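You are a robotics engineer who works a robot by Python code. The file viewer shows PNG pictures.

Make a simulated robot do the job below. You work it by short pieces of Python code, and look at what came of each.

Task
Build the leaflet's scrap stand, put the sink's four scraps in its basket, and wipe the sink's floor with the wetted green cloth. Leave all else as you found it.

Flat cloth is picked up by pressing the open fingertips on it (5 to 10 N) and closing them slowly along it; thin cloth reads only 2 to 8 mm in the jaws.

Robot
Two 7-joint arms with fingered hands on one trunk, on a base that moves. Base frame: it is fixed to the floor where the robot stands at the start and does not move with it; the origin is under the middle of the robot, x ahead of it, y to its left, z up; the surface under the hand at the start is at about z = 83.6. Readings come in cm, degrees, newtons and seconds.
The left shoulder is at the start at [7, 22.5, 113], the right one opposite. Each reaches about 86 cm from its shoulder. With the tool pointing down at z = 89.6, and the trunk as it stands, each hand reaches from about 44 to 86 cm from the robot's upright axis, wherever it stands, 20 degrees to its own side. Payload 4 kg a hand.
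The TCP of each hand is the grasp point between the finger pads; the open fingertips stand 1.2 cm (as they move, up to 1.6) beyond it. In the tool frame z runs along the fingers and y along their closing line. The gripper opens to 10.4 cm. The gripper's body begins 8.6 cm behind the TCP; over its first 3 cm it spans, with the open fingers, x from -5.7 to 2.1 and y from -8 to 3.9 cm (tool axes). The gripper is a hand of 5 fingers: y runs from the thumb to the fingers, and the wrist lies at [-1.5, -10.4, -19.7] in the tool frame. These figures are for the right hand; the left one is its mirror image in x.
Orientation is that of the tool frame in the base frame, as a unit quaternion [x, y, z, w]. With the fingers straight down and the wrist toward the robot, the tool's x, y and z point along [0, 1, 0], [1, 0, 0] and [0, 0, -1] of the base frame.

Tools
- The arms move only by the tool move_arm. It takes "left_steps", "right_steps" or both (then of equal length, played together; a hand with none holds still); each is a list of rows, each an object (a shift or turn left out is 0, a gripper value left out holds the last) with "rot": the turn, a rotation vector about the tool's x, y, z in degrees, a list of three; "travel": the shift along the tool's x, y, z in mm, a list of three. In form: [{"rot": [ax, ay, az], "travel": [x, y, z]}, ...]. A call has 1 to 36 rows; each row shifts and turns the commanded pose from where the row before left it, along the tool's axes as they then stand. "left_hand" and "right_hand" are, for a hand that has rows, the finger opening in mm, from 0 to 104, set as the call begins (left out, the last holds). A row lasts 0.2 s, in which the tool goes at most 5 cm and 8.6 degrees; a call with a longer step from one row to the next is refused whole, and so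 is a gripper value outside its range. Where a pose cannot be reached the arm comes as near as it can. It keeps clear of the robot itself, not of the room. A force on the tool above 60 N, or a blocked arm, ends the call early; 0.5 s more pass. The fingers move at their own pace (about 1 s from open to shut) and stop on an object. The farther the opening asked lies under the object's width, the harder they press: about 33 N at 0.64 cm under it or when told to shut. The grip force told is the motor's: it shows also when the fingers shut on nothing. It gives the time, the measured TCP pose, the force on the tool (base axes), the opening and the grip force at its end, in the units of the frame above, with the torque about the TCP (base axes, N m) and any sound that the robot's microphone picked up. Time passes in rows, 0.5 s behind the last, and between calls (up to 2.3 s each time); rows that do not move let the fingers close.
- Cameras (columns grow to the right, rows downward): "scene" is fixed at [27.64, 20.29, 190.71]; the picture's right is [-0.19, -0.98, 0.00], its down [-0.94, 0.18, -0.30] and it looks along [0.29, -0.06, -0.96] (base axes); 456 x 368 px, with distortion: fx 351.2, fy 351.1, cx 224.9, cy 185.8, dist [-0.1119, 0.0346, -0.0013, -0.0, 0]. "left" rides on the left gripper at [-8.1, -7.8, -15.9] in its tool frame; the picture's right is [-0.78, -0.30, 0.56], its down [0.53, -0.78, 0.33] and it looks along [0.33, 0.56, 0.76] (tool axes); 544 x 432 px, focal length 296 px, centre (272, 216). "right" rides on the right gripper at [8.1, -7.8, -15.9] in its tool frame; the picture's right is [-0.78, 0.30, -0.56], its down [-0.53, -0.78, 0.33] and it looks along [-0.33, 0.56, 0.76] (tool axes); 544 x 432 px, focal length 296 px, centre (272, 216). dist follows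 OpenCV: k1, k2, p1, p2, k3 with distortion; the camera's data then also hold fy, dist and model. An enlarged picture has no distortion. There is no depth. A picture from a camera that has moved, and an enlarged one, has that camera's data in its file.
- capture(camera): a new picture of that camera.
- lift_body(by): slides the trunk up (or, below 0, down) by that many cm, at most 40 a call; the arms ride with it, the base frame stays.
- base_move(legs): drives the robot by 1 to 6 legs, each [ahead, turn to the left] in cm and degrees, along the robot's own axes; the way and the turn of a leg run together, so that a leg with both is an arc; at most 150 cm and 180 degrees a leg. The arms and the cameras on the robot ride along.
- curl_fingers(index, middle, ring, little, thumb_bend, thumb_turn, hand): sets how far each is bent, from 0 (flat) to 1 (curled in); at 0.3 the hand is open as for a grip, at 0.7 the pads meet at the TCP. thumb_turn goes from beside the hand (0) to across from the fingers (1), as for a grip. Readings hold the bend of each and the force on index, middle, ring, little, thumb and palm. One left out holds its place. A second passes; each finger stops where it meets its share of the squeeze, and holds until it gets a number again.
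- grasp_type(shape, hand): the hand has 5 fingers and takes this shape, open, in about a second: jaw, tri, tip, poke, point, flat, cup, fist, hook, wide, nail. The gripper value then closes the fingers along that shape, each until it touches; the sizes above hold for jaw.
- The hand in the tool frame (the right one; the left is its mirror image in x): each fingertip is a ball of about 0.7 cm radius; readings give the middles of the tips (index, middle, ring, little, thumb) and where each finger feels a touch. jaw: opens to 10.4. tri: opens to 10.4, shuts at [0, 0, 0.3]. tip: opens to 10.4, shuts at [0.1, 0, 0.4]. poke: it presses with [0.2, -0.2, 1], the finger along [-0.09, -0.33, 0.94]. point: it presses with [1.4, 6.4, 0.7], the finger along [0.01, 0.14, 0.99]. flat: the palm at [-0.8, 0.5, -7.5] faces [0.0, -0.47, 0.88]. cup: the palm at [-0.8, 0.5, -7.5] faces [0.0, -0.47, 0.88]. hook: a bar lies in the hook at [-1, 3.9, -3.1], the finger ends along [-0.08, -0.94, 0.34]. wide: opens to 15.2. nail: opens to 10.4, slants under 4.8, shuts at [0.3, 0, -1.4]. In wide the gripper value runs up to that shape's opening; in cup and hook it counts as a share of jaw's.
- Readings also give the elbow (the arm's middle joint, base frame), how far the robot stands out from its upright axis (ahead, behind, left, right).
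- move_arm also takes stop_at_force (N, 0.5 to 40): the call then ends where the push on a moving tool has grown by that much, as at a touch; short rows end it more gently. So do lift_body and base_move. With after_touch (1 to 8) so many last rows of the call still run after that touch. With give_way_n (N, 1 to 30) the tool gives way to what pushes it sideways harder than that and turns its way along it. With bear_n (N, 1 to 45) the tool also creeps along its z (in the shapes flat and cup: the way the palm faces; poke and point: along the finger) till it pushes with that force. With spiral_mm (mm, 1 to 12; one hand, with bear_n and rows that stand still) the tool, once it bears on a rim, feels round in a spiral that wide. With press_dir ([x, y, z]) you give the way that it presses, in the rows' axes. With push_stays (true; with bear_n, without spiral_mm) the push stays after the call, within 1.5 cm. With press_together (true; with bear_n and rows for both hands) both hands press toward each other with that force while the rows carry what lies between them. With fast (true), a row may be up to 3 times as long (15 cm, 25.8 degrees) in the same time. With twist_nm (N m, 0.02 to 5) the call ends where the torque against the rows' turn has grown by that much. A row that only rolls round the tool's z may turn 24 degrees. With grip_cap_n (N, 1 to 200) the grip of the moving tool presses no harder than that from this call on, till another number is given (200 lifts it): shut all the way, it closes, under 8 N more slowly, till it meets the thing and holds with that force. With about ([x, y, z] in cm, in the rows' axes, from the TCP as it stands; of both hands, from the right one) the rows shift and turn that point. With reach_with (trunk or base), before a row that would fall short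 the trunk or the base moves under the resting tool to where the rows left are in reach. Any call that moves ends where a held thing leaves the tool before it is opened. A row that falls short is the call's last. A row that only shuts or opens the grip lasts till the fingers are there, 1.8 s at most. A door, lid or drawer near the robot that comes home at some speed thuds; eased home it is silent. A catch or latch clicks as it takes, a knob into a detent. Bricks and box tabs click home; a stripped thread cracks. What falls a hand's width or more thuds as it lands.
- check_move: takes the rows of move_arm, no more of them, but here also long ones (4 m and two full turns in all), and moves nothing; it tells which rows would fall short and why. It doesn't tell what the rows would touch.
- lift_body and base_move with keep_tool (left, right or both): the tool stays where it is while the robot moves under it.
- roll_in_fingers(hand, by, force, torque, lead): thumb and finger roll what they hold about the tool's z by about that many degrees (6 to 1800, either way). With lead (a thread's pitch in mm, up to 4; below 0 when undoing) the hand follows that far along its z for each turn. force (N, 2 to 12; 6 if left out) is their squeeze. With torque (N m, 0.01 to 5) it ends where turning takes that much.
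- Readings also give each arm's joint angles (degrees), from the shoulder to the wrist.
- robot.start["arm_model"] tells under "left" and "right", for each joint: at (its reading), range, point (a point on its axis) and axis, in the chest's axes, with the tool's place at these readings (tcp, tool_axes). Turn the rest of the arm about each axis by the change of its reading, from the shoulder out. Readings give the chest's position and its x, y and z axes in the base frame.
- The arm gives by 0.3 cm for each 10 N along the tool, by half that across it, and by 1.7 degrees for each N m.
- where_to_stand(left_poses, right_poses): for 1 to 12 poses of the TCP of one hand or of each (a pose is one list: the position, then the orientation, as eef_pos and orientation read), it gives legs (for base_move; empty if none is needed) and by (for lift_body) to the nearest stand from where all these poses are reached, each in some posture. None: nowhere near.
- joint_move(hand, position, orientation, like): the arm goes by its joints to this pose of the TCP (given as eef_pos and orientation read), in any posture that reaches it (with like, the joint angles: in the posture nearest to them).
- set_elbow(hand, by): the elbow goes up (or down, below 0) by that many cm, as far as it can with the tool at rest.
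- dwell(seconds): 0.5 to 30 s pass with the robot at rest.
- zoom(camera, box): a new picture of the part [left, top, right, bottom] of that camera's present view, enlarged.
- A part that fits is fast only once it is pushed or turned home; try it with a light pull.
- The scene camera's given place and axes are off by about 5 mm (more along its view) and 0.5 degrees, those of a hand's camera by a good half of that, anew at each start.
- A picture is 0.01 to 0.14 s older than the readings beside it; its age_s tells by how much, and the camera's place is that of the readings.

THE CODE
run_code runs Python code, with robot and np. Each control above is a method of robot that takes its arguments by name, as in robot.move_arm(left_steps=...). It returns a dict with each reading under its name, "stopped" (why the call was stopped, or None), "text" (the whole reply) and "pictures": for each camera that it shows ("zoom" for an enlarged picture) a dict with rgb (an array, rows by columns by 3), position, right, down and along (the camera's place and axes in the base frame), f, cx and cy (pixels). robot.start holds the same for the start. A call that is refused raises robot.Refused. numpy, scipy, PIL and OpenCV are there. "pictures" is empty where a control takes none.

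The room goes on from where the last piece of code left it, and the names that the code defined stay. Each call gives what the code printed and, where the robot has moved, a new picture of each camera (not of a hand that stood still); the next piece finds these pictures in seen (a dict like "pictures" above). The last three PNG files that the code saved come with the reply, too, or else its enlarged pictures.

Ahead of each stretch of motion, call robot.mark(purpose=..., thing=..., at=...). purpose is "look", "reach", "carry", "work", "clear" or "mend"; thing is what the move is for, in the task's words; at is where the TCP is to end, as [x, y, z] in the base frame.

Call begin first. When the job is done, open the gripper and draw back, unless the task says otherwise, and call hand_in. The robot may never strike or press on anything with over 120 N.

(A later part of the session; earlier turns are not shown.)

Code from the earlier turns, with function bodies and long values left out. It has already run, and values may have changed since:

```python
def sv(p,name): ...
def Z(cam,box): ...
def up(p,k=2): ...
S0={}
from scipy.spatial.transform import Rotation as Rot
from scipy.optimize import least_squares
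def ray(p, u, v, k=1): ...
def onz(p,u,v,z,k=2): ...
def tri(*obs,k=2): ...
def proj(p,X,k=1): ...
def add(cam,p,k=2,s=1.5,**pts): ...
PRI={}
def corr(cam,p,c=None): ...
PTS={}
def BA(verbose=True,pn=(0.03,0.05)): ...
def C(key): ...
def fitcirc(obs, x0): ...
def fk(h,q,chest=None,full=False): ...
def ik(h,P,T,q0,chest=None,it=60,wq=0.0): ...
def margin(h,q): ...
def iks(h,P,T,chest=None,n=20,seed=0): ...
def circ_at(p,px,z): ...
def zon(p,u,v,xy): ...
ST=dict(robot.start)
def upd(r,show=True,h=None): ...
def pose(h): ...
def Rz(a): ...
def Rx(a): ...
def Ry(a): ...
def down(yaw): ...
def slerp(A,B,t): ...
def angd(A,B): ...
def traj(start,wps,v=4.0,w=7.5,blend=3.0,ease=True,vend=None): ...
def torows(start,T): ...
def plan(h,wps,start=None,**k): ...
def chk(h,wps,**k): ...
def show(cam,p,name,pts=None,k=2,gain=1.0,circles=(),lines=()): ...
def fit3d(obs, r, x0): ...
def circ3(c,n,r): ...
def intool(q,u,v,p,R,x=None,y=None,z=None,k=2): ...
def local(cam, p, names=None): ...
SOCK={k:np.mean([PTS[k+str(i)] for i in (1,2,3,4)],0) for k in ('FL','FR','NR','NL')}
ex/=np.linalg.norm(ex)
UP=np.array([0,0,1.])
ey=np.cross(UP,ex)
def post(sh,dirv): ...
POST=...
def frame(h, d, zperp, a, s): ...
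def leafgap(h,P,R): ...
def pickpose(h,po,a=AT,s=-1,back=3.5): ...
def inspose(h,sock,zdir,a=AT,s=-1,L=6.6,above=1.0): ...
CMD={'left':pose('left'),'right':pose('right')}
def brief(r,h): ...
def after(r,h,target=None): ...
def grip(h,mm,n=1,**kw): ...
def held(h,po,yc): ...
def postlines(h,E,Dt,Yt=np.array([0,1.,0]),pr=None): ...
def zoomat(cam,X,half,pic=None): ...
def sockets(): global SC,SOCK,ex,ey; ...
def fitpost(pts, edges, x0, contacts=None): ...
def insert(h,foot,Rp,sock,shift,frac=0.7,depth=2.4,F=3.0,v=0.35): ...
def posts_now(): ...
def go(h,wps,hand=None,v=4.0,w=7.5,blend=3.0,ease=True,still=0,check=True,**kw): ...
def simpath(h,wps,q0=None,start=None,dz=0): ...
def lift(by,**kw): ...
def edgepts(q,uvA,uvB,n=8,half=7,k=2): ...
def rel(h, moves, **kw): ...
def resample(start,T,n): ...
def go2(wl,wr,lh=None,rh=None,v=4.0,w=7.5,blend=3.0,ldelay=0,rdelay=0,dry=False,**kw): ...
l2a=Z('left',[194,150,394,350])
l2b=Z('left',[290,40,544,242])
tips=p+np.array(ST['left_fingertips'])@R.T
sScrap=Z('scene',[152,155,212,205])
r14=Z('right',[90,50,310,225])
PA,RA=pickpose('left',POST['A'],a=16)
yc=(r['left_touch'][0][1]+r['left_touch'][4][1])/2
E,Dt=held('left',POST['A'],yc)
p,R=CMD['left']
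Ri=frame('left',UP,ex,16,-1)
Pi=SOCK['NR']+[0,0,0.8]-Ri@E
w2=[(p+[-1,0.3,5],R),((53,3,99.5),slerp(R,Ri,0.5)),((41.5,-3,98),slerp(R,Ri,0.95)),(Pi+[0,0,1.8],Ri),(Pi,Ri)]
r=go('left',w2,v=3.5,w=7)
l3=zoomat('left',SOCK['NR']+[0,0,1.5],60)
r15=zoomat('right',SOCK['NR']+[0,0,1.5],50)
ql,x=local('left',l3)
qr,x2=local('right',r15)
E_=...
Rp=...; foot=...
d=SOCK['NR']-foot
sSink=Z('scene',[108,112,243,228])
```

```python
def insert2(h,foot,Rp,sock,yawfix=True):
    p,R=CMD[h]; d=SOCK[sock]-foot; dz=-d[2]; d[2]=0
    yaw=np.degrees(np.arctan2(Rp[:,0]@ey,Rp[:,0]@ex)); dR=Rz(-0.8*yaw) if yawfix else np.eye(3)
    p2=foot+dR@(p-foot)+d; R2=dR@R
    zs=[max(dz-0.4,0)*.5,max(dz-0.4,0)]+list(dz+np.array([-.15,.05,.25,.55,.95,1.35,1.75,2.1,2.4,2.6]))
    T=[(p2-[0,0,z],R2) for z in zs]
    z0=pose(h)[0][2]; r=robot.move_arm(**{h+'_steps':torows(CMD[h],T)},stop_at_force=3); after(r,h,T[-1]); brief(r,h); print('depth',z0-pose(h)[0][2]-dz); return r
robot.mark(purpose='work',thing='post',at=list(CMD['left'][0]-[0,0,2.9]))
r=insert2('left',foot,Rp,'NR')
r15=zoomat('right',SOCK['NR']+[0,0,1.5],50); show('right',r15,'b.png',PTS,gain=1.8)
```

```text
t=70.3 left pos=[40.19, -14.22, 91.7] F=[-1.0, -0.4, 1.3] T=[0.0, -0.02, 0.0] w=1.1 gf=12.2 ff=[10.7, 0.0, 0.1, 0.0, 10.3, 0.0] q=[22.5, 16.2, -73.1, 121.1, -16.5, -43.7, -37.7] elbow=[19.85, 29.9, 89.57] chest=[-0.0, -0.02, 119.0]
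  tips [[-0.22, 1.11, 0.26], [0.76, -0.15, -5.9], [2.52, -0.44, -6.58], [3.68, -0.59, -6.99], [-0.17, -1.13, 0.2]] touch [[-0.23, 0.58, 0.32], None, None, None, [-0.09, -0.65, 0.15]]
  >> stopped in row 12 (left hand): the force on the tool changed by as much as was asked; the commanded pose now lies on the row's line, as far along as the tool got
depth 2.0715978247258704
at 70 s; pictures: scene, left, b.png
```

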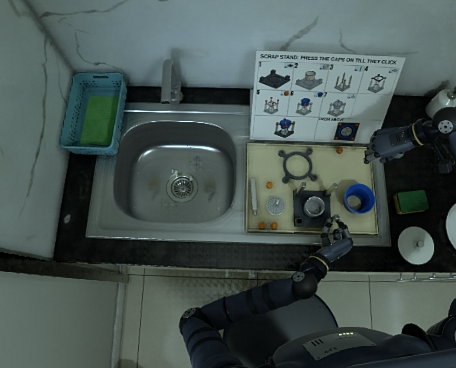

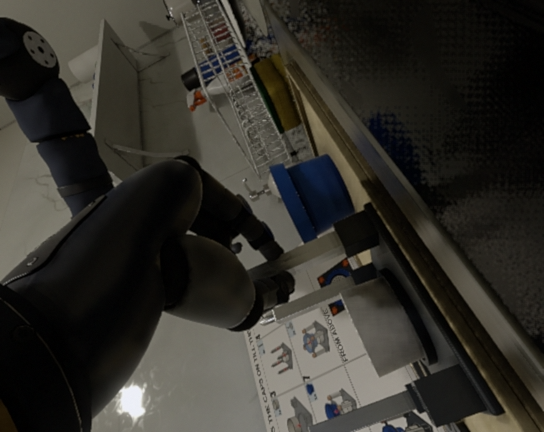

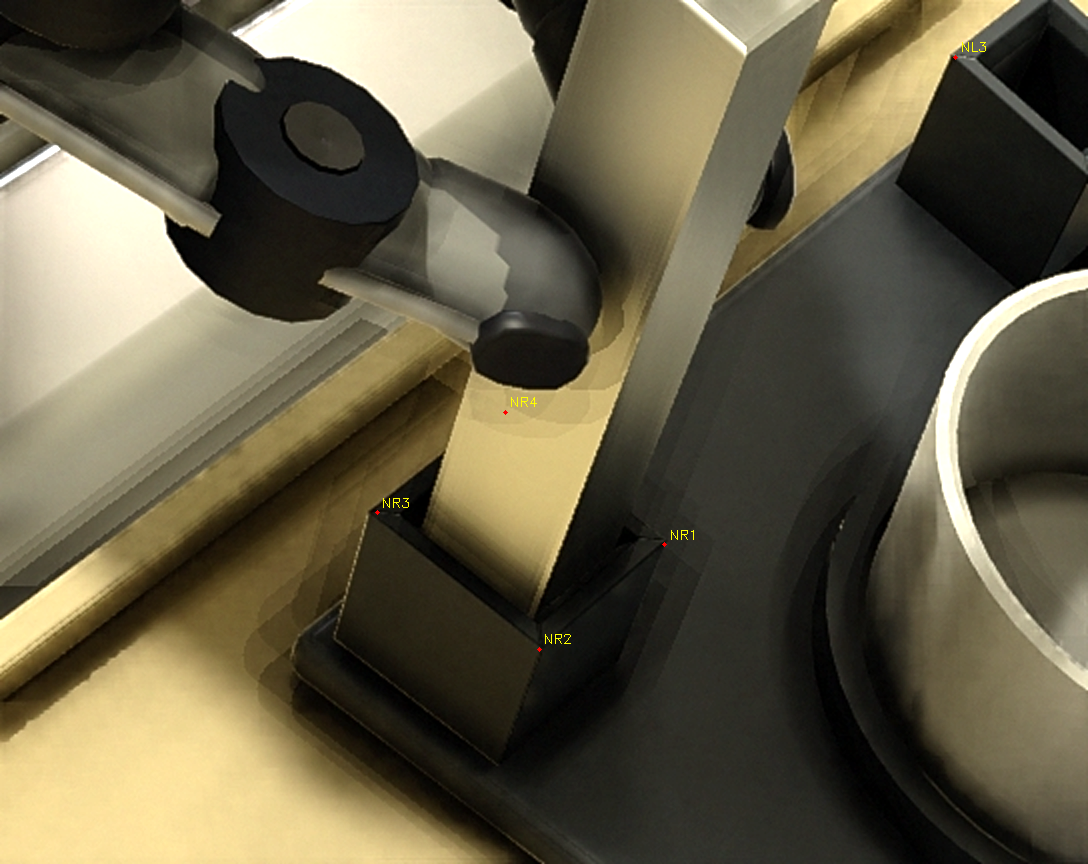

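```python
s16=Z('scene',[238,172,298,221]); 
trL=[PTS['trFL'],onz(C('sC'),27,578,PTS['trFL'][2])]
show('scene',s16,'a.png',PTS,gain=1.6,lines=[trL,[POST['B']['sh']+[0,0,.6],POST['B']['sh']+[0,0,.6]-10*POST['B']['d']]])
qs=corr('scene',s16); B=POST['B']; lft=-np.cross(UP,B['d']); print(lft)
for t in (1,2,3.5):
    X=B['sh']-t*B['d']; w=trL[0]+(trL[1]-trL[0])*((X-trL[0])@(trL[1]-trL[0]))/np.sum((trL[1]-trL[0])**2); print(t,(w-X)@lft,PTS['trFL'][2])
```

```text
[ 0.15  0.99 -0.  ]
1 2.4654810621218455 84.64363332709426
2 2.3872378956981484 84.64363332709426
3.5 2.2698731460626025 84.64363332709426
at 70 s; pictures: a.png
```

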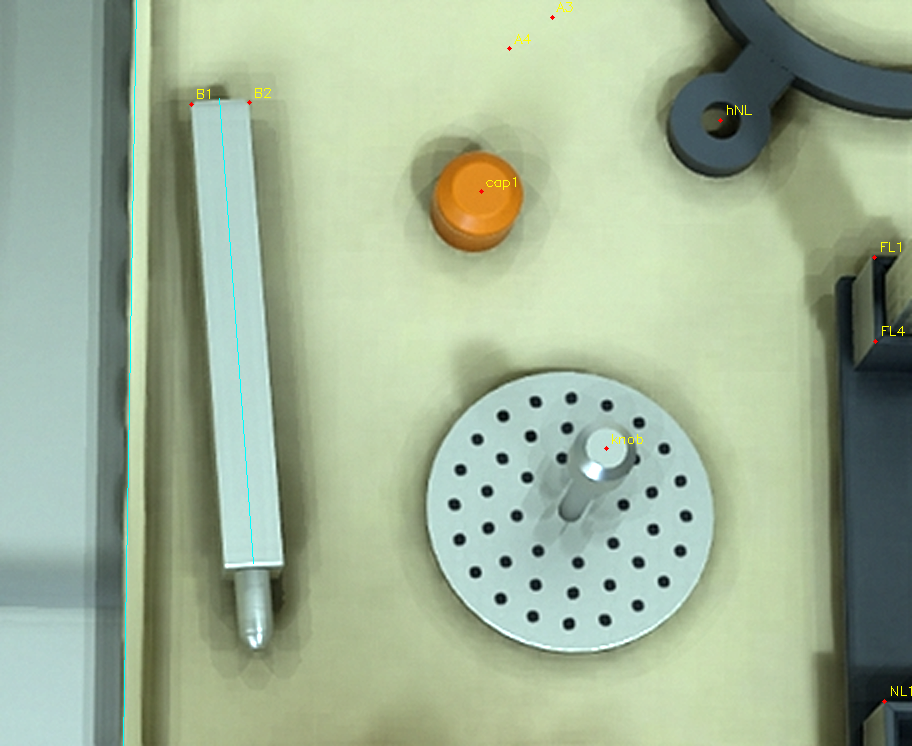

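```python
robot.mark(purpose='clear',thing='post',at=list(CMD['left'][0]-3*ex))
r=grip('left',27)
PB_,RB=pickpose('left',POST['B'],a=35,s=+1,back=2.8); PB_=PB_-0.3*lft+[0,0,0.15]
p0,R0=CMD['left']
wl=[(p0-2.8*ex+[0,0,.6],R0),(p0-2.8*ex+9*ey+[0,0,4],slerp(R0,RB,0.15)),(PB_+[-5,1.5,9],slerp(R0,RB,.8)),(PB_+[0,0,2.2],RB)]
Ri=frame('left',UP,-ey,35,+1); Eb=RB.T@(POST['B']['sh']-10.1*POST['B']['d']-PB_); Pi=SOCK['NL']+[0,0,.8]-Ri@Eb
w2=[(PB_,RB),(PB_+[0,0.3,5],RB),((48,6,100),slerp(RB,Ri,.55)),(Pi+2*ey+[0,0,3],Ri),(Pi,Ri),(Pi-[0,0,2.9],Ri),(Pi+3*ey-[0,0,1],Ri)]
simpath('left',wl+w2); chk('left',wl+w2)
robot.mark(purpose='reach',thing='post',at=list(PB_))
r=go('left',wl,blend=2.5)
l4=Z('left',[194,170,394,370]); show('left',l4,'a.png',PTS,gain=1.6,lines=[[POST['B']['sh']+[0,0,.6],POST['B']['sh']+[0,0,.6]-10*POST['B']['d']]])
```

```text
t=71.8 left pos=[40.19, -14.11, 91.57] F=[-0.06, 0.09, 0.85] T=[-0.01, -0.05, -0.02] w=3.0 gf=0.1 ff=[0.1, 0.0, 0.0, 0.0, 0.1, 0.0] q=[22.5, 16.2, -73.2, 121.0, -16.4, -43.7, -37.7] elbow=[19.85, 29.9, 89.57] chest=[0.03, -0.02, 119.0]
min [ 21.  17. -74. 111. -17. -52. -51.] max [ 52.  51. -47. 139.  79. -44.  71.] end [ 30.  39. -49. 122.  51. -44.  67.] maxerr 0.01
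every row is in reach
left fingertips at the last pose, as now bent (base frame): [[45.9, -2.9, 94.3], [44.6, 2.3, 96.6], [44.8, 4.0, 95.7], [44.9, 5.1, 95.0], [42.0, -1.8, 94.4]]
t=74.3 left pos=[52.14, 6.12, 87.41] F=[0.0, 0.3, -0.5] T=[0.02, -0.01, 0.01] w=3.02 gf=0.1 ff=[0.1, 0.0, 0.0, 0.0, 0.1, 0.0] q=[49.9, 43.4, -66.9, 110.5, 62.7, -44.8, -51.0] elbow=[26.86, 43.64, 103.1] chest=[0.05, -0.01, 119.0]
  err [ 0.17  0.12 -0.12] 0.26 rows 10
at 74 s; pictures: scene, left, a.png
```

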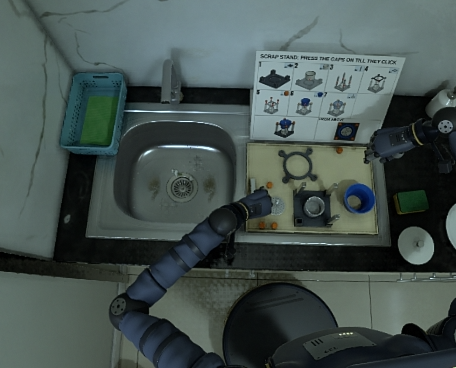

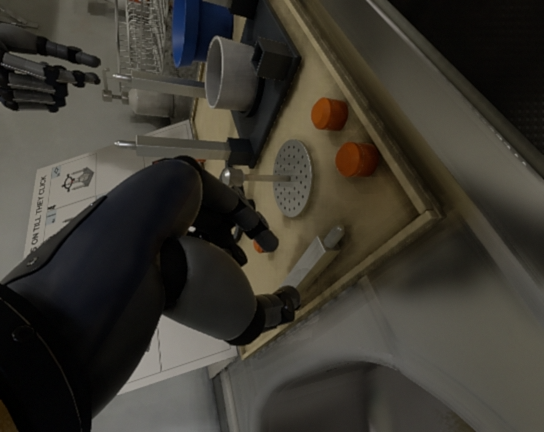

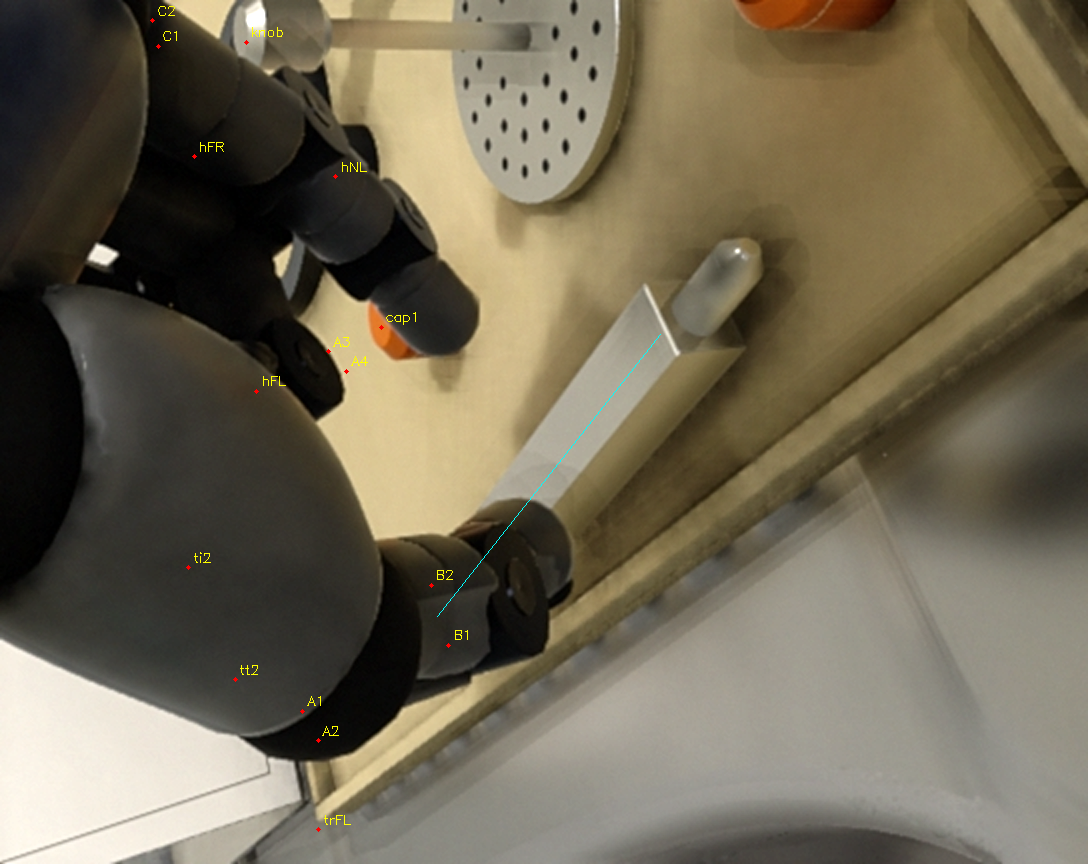

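```python
add('left',l4,B3=(679,354),B4=(645,284),trFL=(318,818),s=2); add('scene',s16,B3=(224,566),B4=(283,565),B1=(191,104),B2=(250,102),knob=(606,447),cap1=(481,187),hNL=(720,120),s=2)
add('left',S0['lB'],B3=(886,718),B4=(941,702))
sd=BA(pn=(0.08,0.15)); sockets()
POST['B']=post((PTS['B3']+PTS['B4'])/2,PTS['B3']+PTS['B4']-PTS['B1']-PTS['B2']); print(POST['B'])
def truepose(h,pic):
    # hand pose implied by this picture's fit to the map
    q,x=local(h,pic); q0=corr(h,pic); p,R=pose(h)
    A=np.stack([q['right'],q['down'],q['along']],1)@np.stack([q0['right'],q0['down'],q0['along']],1).T
    return q['position']+A@(p-q0['position']),A@R
pt,Rt=truepose('left',l4); print(pt,pose('left')[0],CMD['left'][0]); CMD['left']=(pt,slerp(Rt,CMD['left'][1],.5))
PB_,RB=pickpose('left',POST['B'],a=35,s=+1,back=2.8); PB_=PB_-0.33*lft+[0,0,0.05]
r=go('left',[(PB_+[0,0,1.2],RB),(PB_,RB)],hand=17,v=0.7,blend=.4,stop_at_force=2.5)
l5=Z('left',[194,170,394,370]); show('left',l5,'a.png',PTS,gain=1.6)
```

```text
scene [-0.14  0.6  -0.1  -0.2   0.08  0.1 ] sd [0.24 0.28 0.22 0.14 0.13 0.09]
left [-0.04  0.21  0.04 -0.2   0.06 -0.16] sd [0.07 0.06 0.08 0.12 0.12 0.12]
right [-0.1  -0.38  0.23  0.36 -0.11  0.08] sd [0.05 0.04 0.06 0.09 0.07 0.08]
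rms 1.607374408663147 worst [('left', 'tt2', array([1.5, 6.9])), ('right', 'ti1', array([-0.9, -5.9])), ('right', 'FL4', array([-1.6,  5.2])), ('right', 'NR3', array([0.1, 4.8])), ('right', 'A3', array([-3.5, -3.2]))]
{'sh': array([49.41,  6.69, 84.65]), 'd': array([-0.99,  0.15,  0.  ])}
[52.2   6.21 87.4 ] [52.14  6.12 87.41] [52.03  6.04 87.49]
t=75.8 left pos=[51.86, 5.78, 85.96] F=[0.6, -0.7, -0.2] T=[0.0, 0.02, 0.0] w=1.71 gf=10.2 ff=[4.2, 0.0, 0.0, 0.0, 4.1, 0.1] q=[48.5, 42.9, -67.5, 109.7, 61.2, -43.5, -51.1] elbow=[26.82, 43.48, 102.84] chest=[0.03, -0.01, 119.0]
  tips [[-0.11, 1.04, 0.11], [0.74, -0.42, -5.08], [2.52, -0.75, -5.94], [3.55, -0.87, -6.51], [0.03, -1.21, 0.17]] touch [[-0.15, 0.61, 0.21], None, None, None, [-0.12, -0.54, 0.31]]
  >> stopped in row 5 (left hand): the force on the tool changed by as much as was asked; the commanded pose now lies on the row's line, as far along as the tool got
  err [-0.06 -0.2   0.75] 0.37 rows 5
at 76 s; pictures: scene, left, a.png
```

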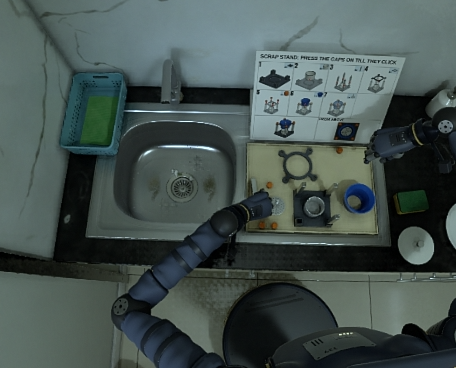

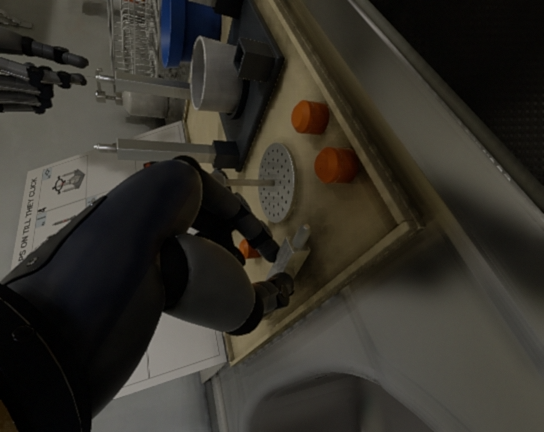

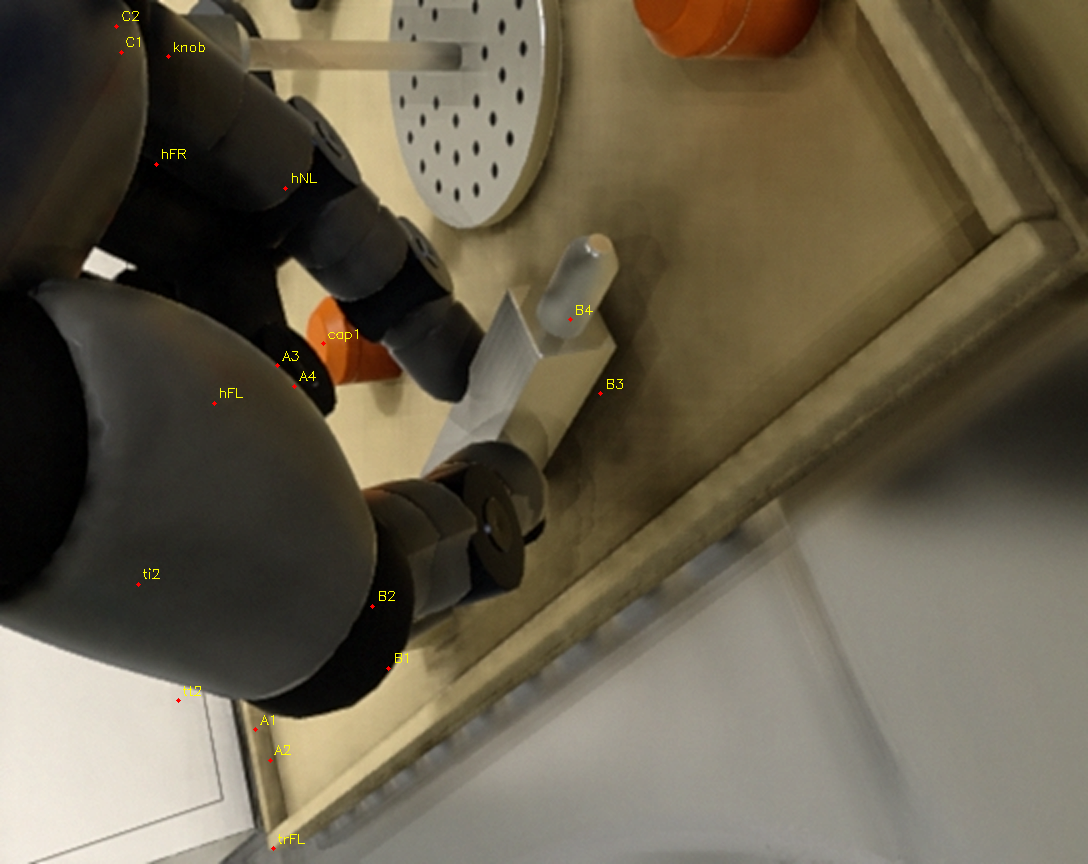

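```python
def fitpost2(pts,edges,B,x0,extra=None,rs=5):
    def f(x):
        Rp=B@Rot.from_rotvec(np.radians(x[3:6])).as_matrix(); r=[]
        for q,(i,j,hh),uv,s in pts: r+=list((proj(q,x[:3]+Rp@np.array([.6*i,.6*j,hh]),2)[0]-uv)/s)
        for q,(i,j),uv,s in edges:
            a,b_=proj(q,[x[:3]+Rp@np.array([.6*i,.6*j,hh]) for hh in (3,9)],2); t=(b_-a)/np.linalg.norm(b_-a); d=np.array(uv)-a; r.append((d[0]*t[1]-d[1]*t[0])/s)
        if extra: r+=list(extra(x[:3],Rp))
        r+=list(x[3:6]/rs)+list((x[:3]-x0)/1.0)
        return r
    s=least_squares(f,np.r_[x0,0,0,0]); sdv=np.sqrt(np.diag(np.linalg.inv(s.jac.T@s.jac)))
    print('foot',s.x[:3],'rot',s.x[3:],'sd',sdv,'res',np.round(s.fun[:-6],1)); return s.x[:3],B@Rot.from_rotvec(np.radians(s.x[3:6])).as_matrix()
Bd=POST['B']['d']; Bm=np.stack([UP,np.cross(Bd,UP),Bd],1); print(Bm[:,1])  # i up, j left
ql=corr('left',l5); p,R=pose('left'); cs=p+np.array([ST['left_touch'][0],ST['left_touch'][4]])@R.T
foot,Rp=fitpost2([(ql,(1,-1,10.1),(511,289),2),(ql,(1,1,10.1),(541,358),2),(ql,(-1,1,10.1),(616,347),2)],[(ql,(1,-1),(424,468),2),(ql,(-1,1),(547,462),2),(ql,(1,1),(500,438),2)],Bm,POST['B']['sh']-10.1*Bd,
   extra=lambda f,Rp:[((cs.mean(0)-f)@Rp[:,1])/0.05])
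print('contacts in post frame',(cs-foot)@Rp)
r16=zoomat('right',POST['B']['sh']-5*Bd,45); show('right',r16,'a.png',PTS,gain=1.8)
```

```text
[ 0.15  0.99 -0.  ]
foot [59.51  5.02 84.82] rot [3.29 2.32 0.92] sd [0.15 0.21 0.21 1.57 1.51 1.18] res [-0.5  0.1  0.4  0.   0.5  0.1  0.1  0.3 -0.6  0.2]
contacts in post frame [[ 0.56 -0.56  7.75]
 [ 0.52  0.58  7.6 ]]
at 76 s; pictures: a.png
```

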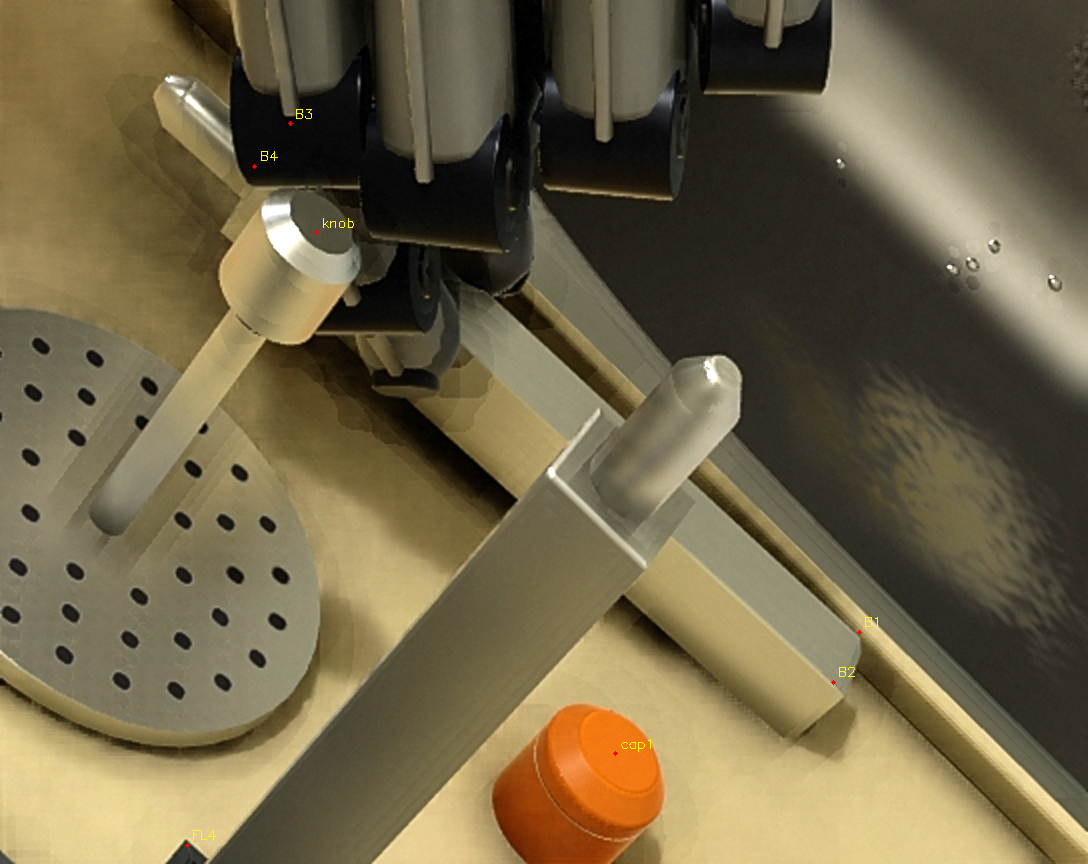

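```python
p,R=CMD['left']
robot.mark(purpose='mend',thing='post',at=list(p+[0,0,-0.6]))
r=rel('left',[[0,0,-.2],[0,0,-.15]])
r=grip('left',24)
print(ST['left_fingertips'])
l5=Z('left',[194,170,394,370]); show('left',l5,'a.png',PTS,gain=1.6)
```

```text
t=76.7 left pos=[51.88, 6.01, 85.68] F=[0.0, -0.1, 0.1] T=[-0.01, 0.0, 0.05] w=1.88 gf=0.0 ff=[0.1, 0.0, 0.0, 0.1, 0.0, 0.1] q=[48.2, 43.1, -67.6, 109.6, 61.2, -43.1, -51.4] elbow=[26.47, 43.68, 103.25] chest=[0.04, -0.01, 119.0]
t=77.6 left pos=[51.86, 5.99, 85.7] F=[-0.09, -0.33, 0.06] T=[-0.01, 0.01, -0.01] w=2.54 gf=0.1 ff=[0.0, 0.0, 0.1, 0.1, 0.7, 0.1] q=[48.2, 43.1, -67.6, 109.7, 61.2, -43.1, -51.4] elbow=[26.45, 43.56, 102.77] chest=[0.03, -0.02, 119.0]
  tips [[0.02, 1.93, 0.37], [0.81, -0.38, -4.67], [2.49, -0.67, -5.61], [3.53, -0.95, -6.22], [-0.03, -1.92, 0.32]] touch [None, None, None, None, [-0.28, -2.4, 0.98]]
[[0.02, 1.93, 0.37], [0.81, -0.38, -4.67], [2.49, -0.67, -5.61], [3.53, -0.95, -6.22], [-0.03, -1.92, 0.32]]
at 78 s; pictures: scene, left, a.png
```

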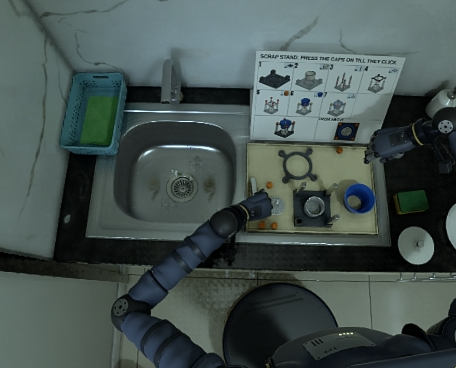

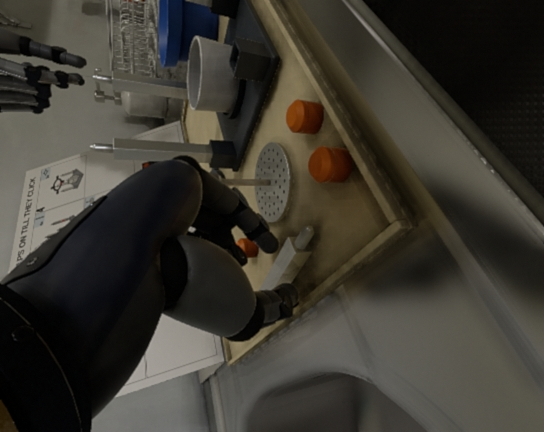

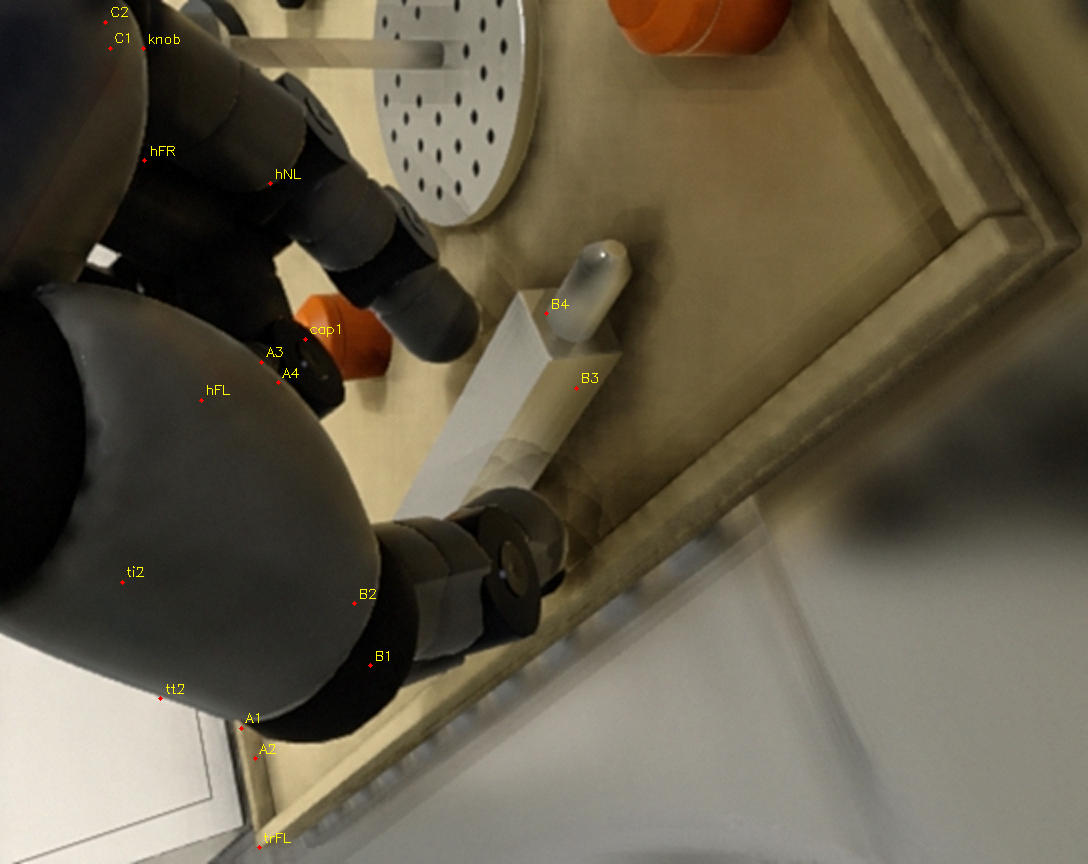

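```python
ql=corr('left',l5)
foot,Rp=fitpost2([(ql,(1,-1,10.1),(519,291),2),(ql,(1,1,10.1),(551,361),2),(ql,(-1,1,10.1),(622,353),2)],[(ql,(1,-1),(396,516),2),(ql,(-1,1),(531,488),2),(ql,(1,1),(462,503),2)],Bm,POST['B']['sh']-10.1*Bd,
   extra=lambda f,Rp:[(f[2]-84.65)/.03,Rp[2,2]/.002,Rp[2,1]/.005])
POST['B']=dict(sh=foot+10.1*Rp[:,2],d=Rp[:,2]); print(POST['B'])
r=rel('left',[-0.35*lft,[0,0,-.15],[0,0,-.15],[0,0,-.15]],stop_at_force=2.5)
r=grip('left',0,grip_cap_n=20)
yc=(r['left_touch'][0][1]+r['left_touch'][4][1])/2
E,Dt=held('left',POST['B'],yc); print(E,Dt)
p,R=pose('left'); cs=p+np.array([ST['left_touch'][0],ST['left_touch'][4]])@R.T; print(cs)
l5=Z('left',[194,170,394,370]); show('left',l5,'a.png',PTS,gain=1.6,lines=postlines('left',E,Dt))
```

```text
foot [59.74  5.   84.65] rot [ 2.91 -0.    0.01] sd [0.06 0.07 0.03 0.42 0.11 0.28] res [ 0.1  0.3 -0.7 -0.2  0.6 -0.1 -0.3  0.2  0.  -0.  -0.  -0. ]
{'sh': array([49.69,  5.99, 84.65]), 'd': array([-1. ,  0.1, -0. ])}
t=78.8 left pos=[51.65, 5.36, 85.35] F=[0.4, -0.6, 0.2] T=[-0.01, 0.0, 0.05] w=2.52 gf=0.2 ff=[0.7, 0.1, 0.0, 0.0, 0.0, 0.0] q=[47.6, 42.5, -67.8, 109.5, 59.9, -42.9, -50.8] elbow=[26.38, 43.25, 102.43] chest=[0.04, -0.02, 119.01]
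  tips [[0.02, 1.93, 0.37], [0.81, -0.38, -4.67], [2.49, -0.67, -5.61], [3.53, -0.95, -6.22], [0.0, -1.93, 0.33]] touch [[-0.32, 2.12, 1.17], None, None, None, None]
t=79.5 left pos=[51.63, 5.34, 85.37] F=[0.09, -0.04, 0.99] T=[0.0, -0.03, 0.02] w=1.34 gf=0.1 ff=[1.2, 0.1, 0.1, 0.0, 0.1, 0.1] q=[47.7, 42.4, -67.8, 109.5, 60.0, -43.0, -50.8] elbow=[26.38, 43.25, 102.43] chest=[0.02, -0.01, 119.0]
  tips [[-0.02, 1.37, 0.4], [0.81, -0.38, -4.67], [2.49, -0.67, -5.61], [3.53, -0.95, -6.22], [0.03, -1.39, 0.3]] touch [[-0.32, 1.65, 1.2], None, None, None, None]
Traceback (most recent call last):
  File "code61", line 7, in <module>
    yc=(r['left_touch'][0][1]+r['left_touch'][4][1])/2
                              ~~~~~~~~~~~~~~~~~~^^^
TypeError: 'NoneType' object is not subscriptable
at 80 s; pictures: scene, left
```

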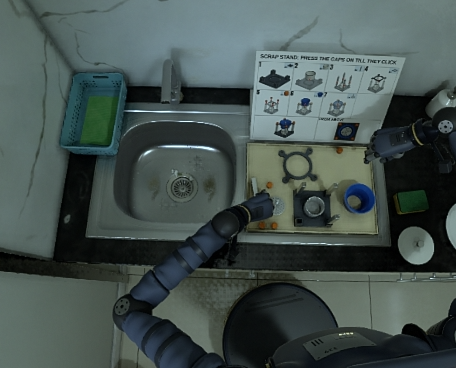

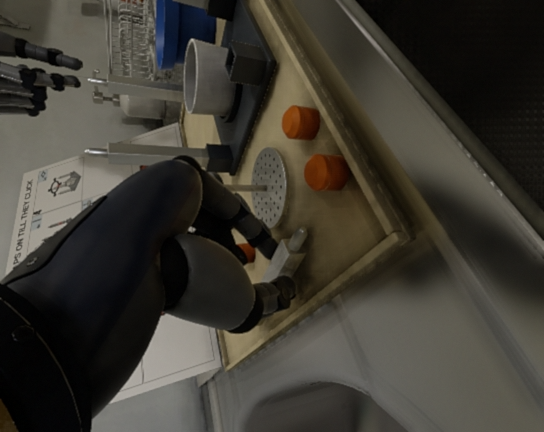

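```python
def rd(h,t=0.5):
    r=robot.dwell(seconds=t); upd(r,False); brief(r,h); return r
r=rd('left')
p,R=pose('left')
if r['left_touch'][4]:
    cs=p+np.array([ST['left_touch'][0],ST['left_touch'][4]])@R.T; print(cs)
l5=Z('left',[194,170,394,370]); show('left',l5,'a.png',PTS,gain=1.6)
```

```text
t=80.1 left pos=[51.64, 5.34, 85.36] F=[-0.15, -0.29, 1.47] T=[-0.02, 0.02, -0.01] w=0.93 gf=12.1 ff=[14.9, 0.0, 0.1, 0.0, 13.5, 0.1] q=[47.7, 42.4, -67.8, 109.5, 60.0, -43.0, -50.8] elbow=[26.38, 43.25, 102.43] chest=[0.04, -0.01, 119.0]
  tips [[-0.11, 0.97, 0.39], [0.82, -0.35, -4.96], [2.51, -0.69, -5.77], [3.64, -0.8, -6.24], [-0.03, -1.11, 0.3]] touch [[-0.07, 0.58, 0.44], None, None, None, [-0.03, -0.6, 0.35]]
[[51.75  4.74 84.96]
 [51.91  5.91 85.06]]
at 80 s; pictures: scene, a.png
```

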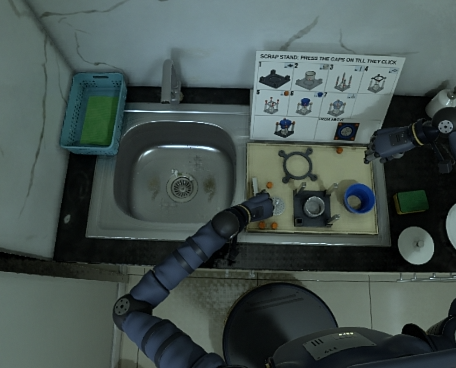

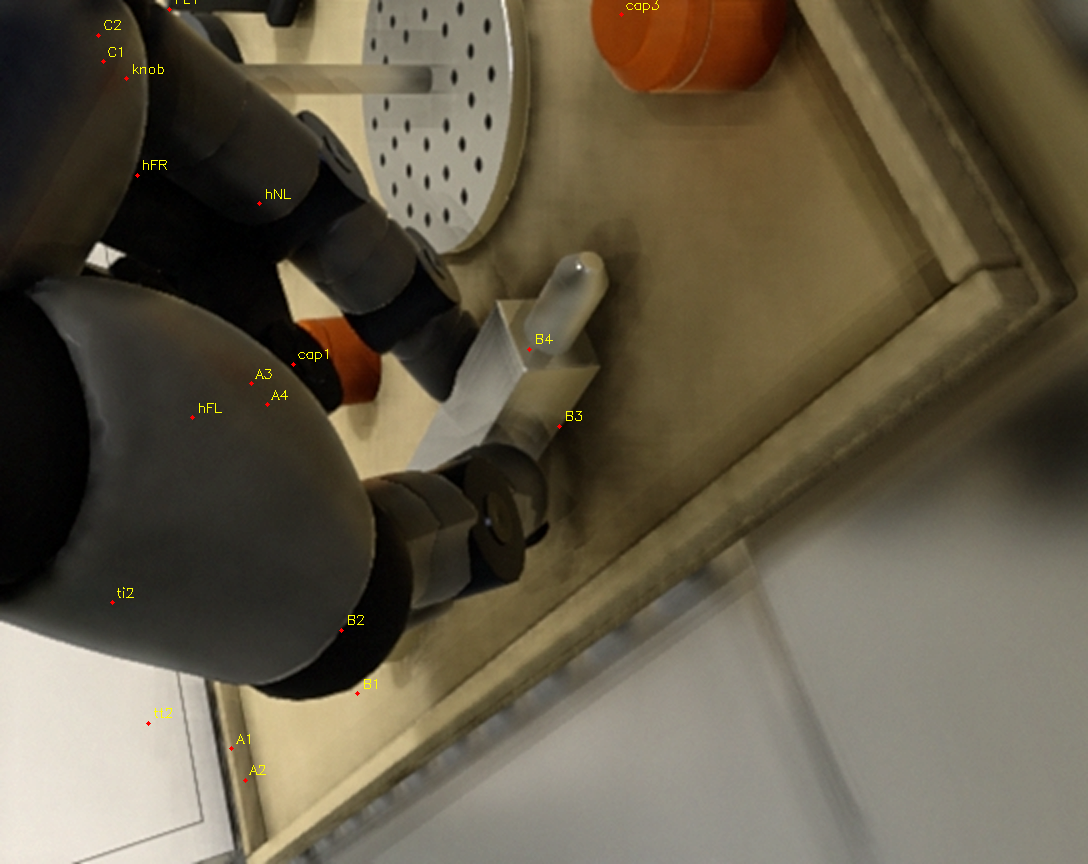

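```python
ql=corr('left',l5)
foot,Rp=fitpost2([(ql,(1,-1,10.1),(498,300),2),(ql,(1,1,10.1),(525,367),2),(ql,(-1,1,10.1),(598,366),2)],[(ql,(1,-1),(409,468),2),(ql,(-1,1),(540,460),2),(ql,(1,1),(484,440),2)],Bm,POST['B']['sh']-10.1*Bd,
   extra=lambda f,Rp:[(f[2]-84.65)/.08,Rp[2,2]/.01,((cs.mean(0)-f)@Rp[:,1])/0.07])
p,R=pose('left'); E=R.T@(foot-p); Dt=R.T@Rp[:,2]; print(E,Dt)
Ri=frame('left',UP,-ey,35,+1); ax=np.cross(Ri@Dt,UP); Ri=Rot.from_rotvec(ax).as_matrix()@Ri
Pi=SOCK['NL']+[0,0,.8]-Ri@E; p,R=CMD['left']
w2=[(p+[0,0.5,5.5],R),((48,6,100.5),slerp(R,Ri,.55)),(Pi+2*ey+[0,0,3],Ri),(Pi,Ri)]
robot.mark(purpose='carry',thing='post',at=list(Pi-[0,0,2.9]))
r=go('left',w2,v=3.5,w=7)
l6=Z('left',[200,150,440,380]); show('left',l6,'a.png',PTS,gain=2.0,lines=postlines('left',E,Dt))
r17=zoomat('right',SOCK['NL']+[0,0,2.5],45); show('right',r17,'b.png',PTS,gain=1.8,lines=postlines('left',E,Dt))
s17=zoomat('scene',SOCK['NL']+[0,0,5],30); show('scene',s17,'c.png',PTS,gain=1.8,lines=postlines('left',E,Dt))
```

```text
foot [59.73  4.72 84.63] rot [ 3.76 -0.19 -3.12] sd [0.1  0.11 0.06 0.73 0.42 1.2 ] res [ 0.4  0.3 -0.4  0.8  0.6 -0.7  0.6 -1.  -0.6 -0.3 -0.5 -0.5]
[ 6.2  -0.61  5.24] [-0.82  0.07 -0.57]
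t=84.6 left pos=[43.04, -4.93, 95.95] F=[0.4, 0.1, -0.6] T=[0.0, 0.0, 0.0] w=1.06 gf=8.5 ff=[7.7, 0.1, 0.0, 0.0, 7.7, 0.1] q=[27.6, 33.5, -47.8, 124.8, 42.1, -46.5, 68.7] elbow=[21.45, 39.23, 94.6] chest=[0.08, 0.08, 119.15]
  tips [[-0.13, 1.12, 0.43], [0.83, -0.2, -5.91], [2.53, -0.48, -6.54], [3.72, -0.52, -6.98], [0.08, -1.18, 0.16]] touch [[-0.07, 0.62, 0.28], None, None, None, [-0.06, -0.59, 0.24]]
  err [-0.01 -0.21 -0.04] 0.4 rows 20
at 85 s; pictures: scene, left, a.png, b.png, c.png
```

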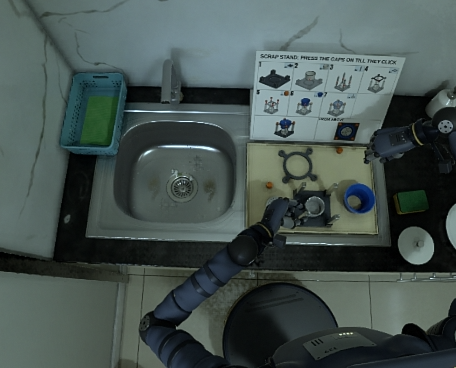

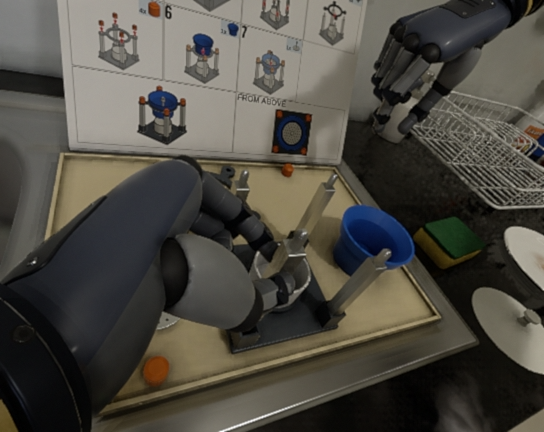

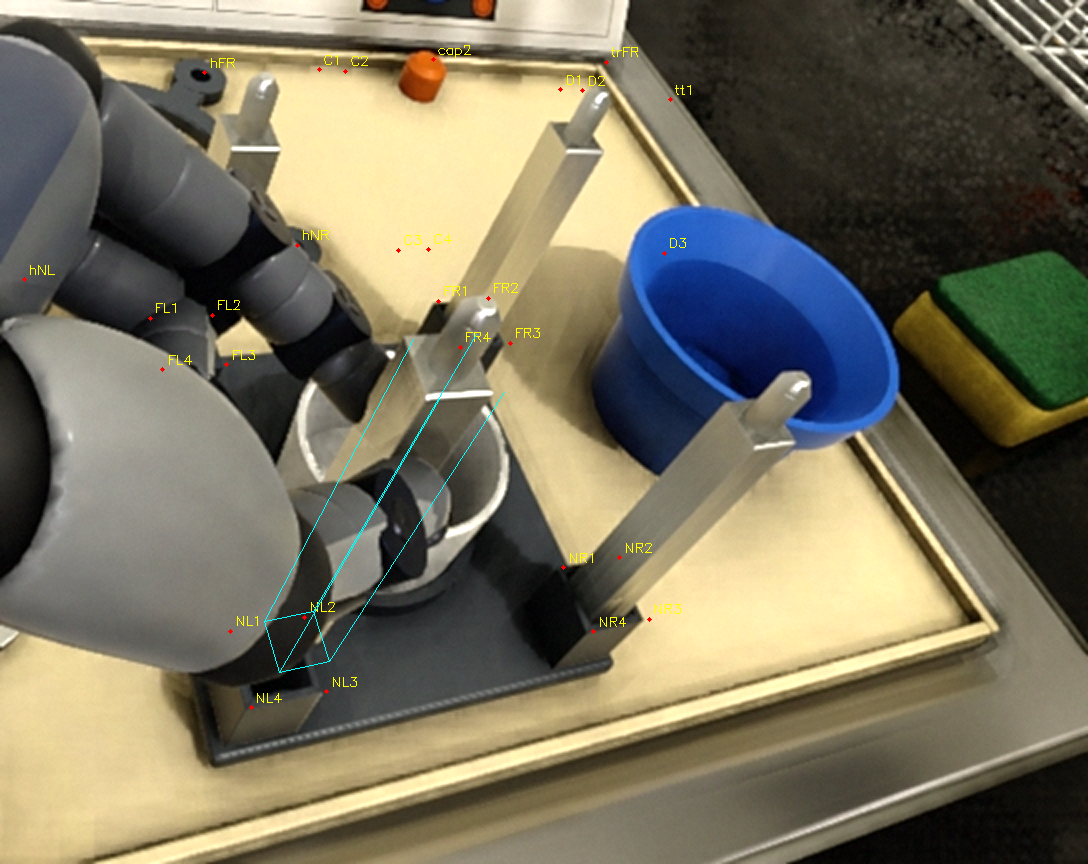

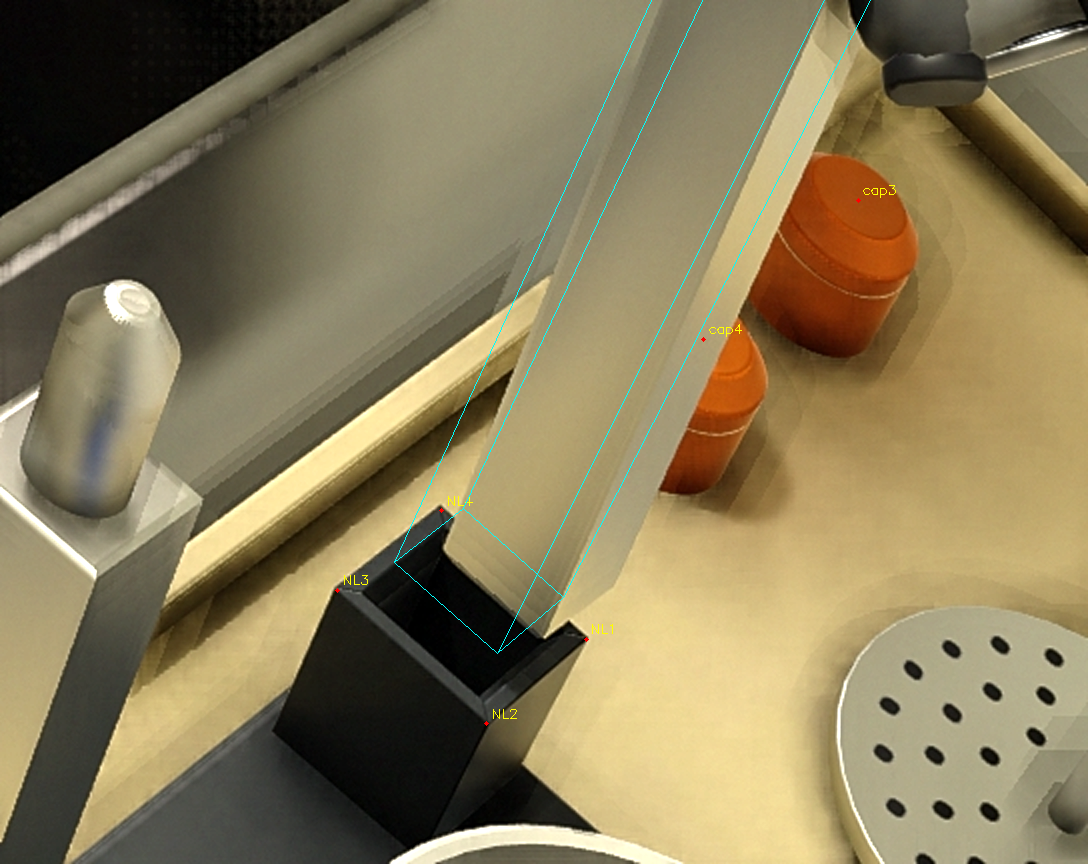

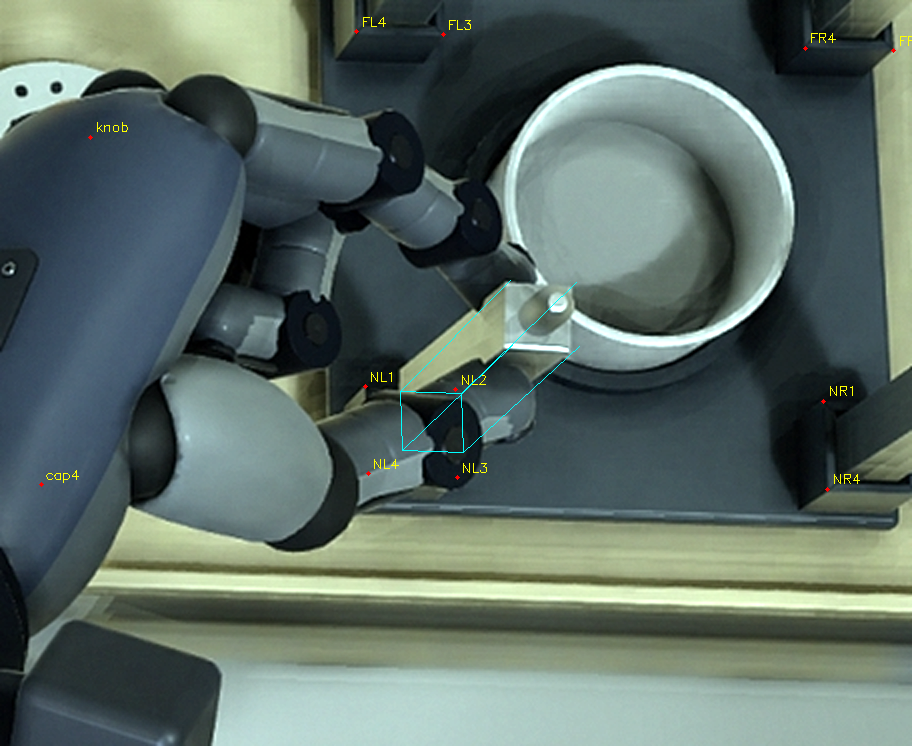

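```python
add('right',r17,NL3=(337,589),NL2=(486,721),NL1=(588,637),NL4=(441,506),s=2.5)
add('left',l6,NL4=(245,706),NL3=(320,689),NR4=(589,630),NR3=(643,616),hFR=(202,73),trFR=(603,64),NR1=(558,567))
ql,x=local('left',l6); qr,x2=local('right',r17); qs=corr('scene',s17); print(x,x2)
E_=[(qr,(-1,-1),u,2) for u in edgepts(qr,(448,535),(655,15),n=5)]+[(qr,(1,1),u,2) for u in edgepts(qr,(620,572),(800,182),n=5)]+[(qs,(1,1),u,1) for u in edgepts(qs,(500,288),(405,372),n=5,half=5)]
foot,Rp=fitpost([(qr,(-1,-1,.15),(442,549),4),(qr,(1,-1,.15),(548,634),4),(qr,(1,1,.15),(614,586),4),(qs,(-1,1,10.1),(504,347),1.5),(qs,(-1,-1,10.1),(570,351),1.5),(qs,(1,1,10.1),(506,283),1.5),(qs,(1,-1,10.1),(572,286),2),
   (ql,(-1,1,10.1),(426,399),3),(ql,(-1,-1,10.1),(492,394),3),(ql,(1,1,10.1),(404,337),3)],E_,SOCK['NL']+[0,0,.8])
d=SOCK['NL']-foot; print('to socket ex,ey,z',d@ex,d@ey,d[2])
```

```text
[ 0.07  0.04 -0.06  0.06  0.08 -0.08] [-0.    0.    0.01 -0.03 -0.01  0.  ]
foot [43.19 -5.67 88.09] rot(ex,ey,up) [-0.54 -2.79 -1.45] sd [0.01 0.04 0.04 0.28 0.16 0.56] res [ 0.3  0.8 -0.8  1.7 -0.2  0.4  0.   0.2  0.5  0.1 -1.1 -0.8 -0.6 -0.2  0.8 -1.1  1.1 -1.2  0.3 -1.4  1.3  0.9 -2.4 -2.6  0.   0.  -0.2 -0.4 -0.5
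 -0.7 -0.7 -0.3 -0.6 -1.  -1.5]
to socket ex,ey,z -0.4060126035543559 0.11472885714648132 -1.0033450896222007
at 85 s; pictures: none, as the robot has not moved
```

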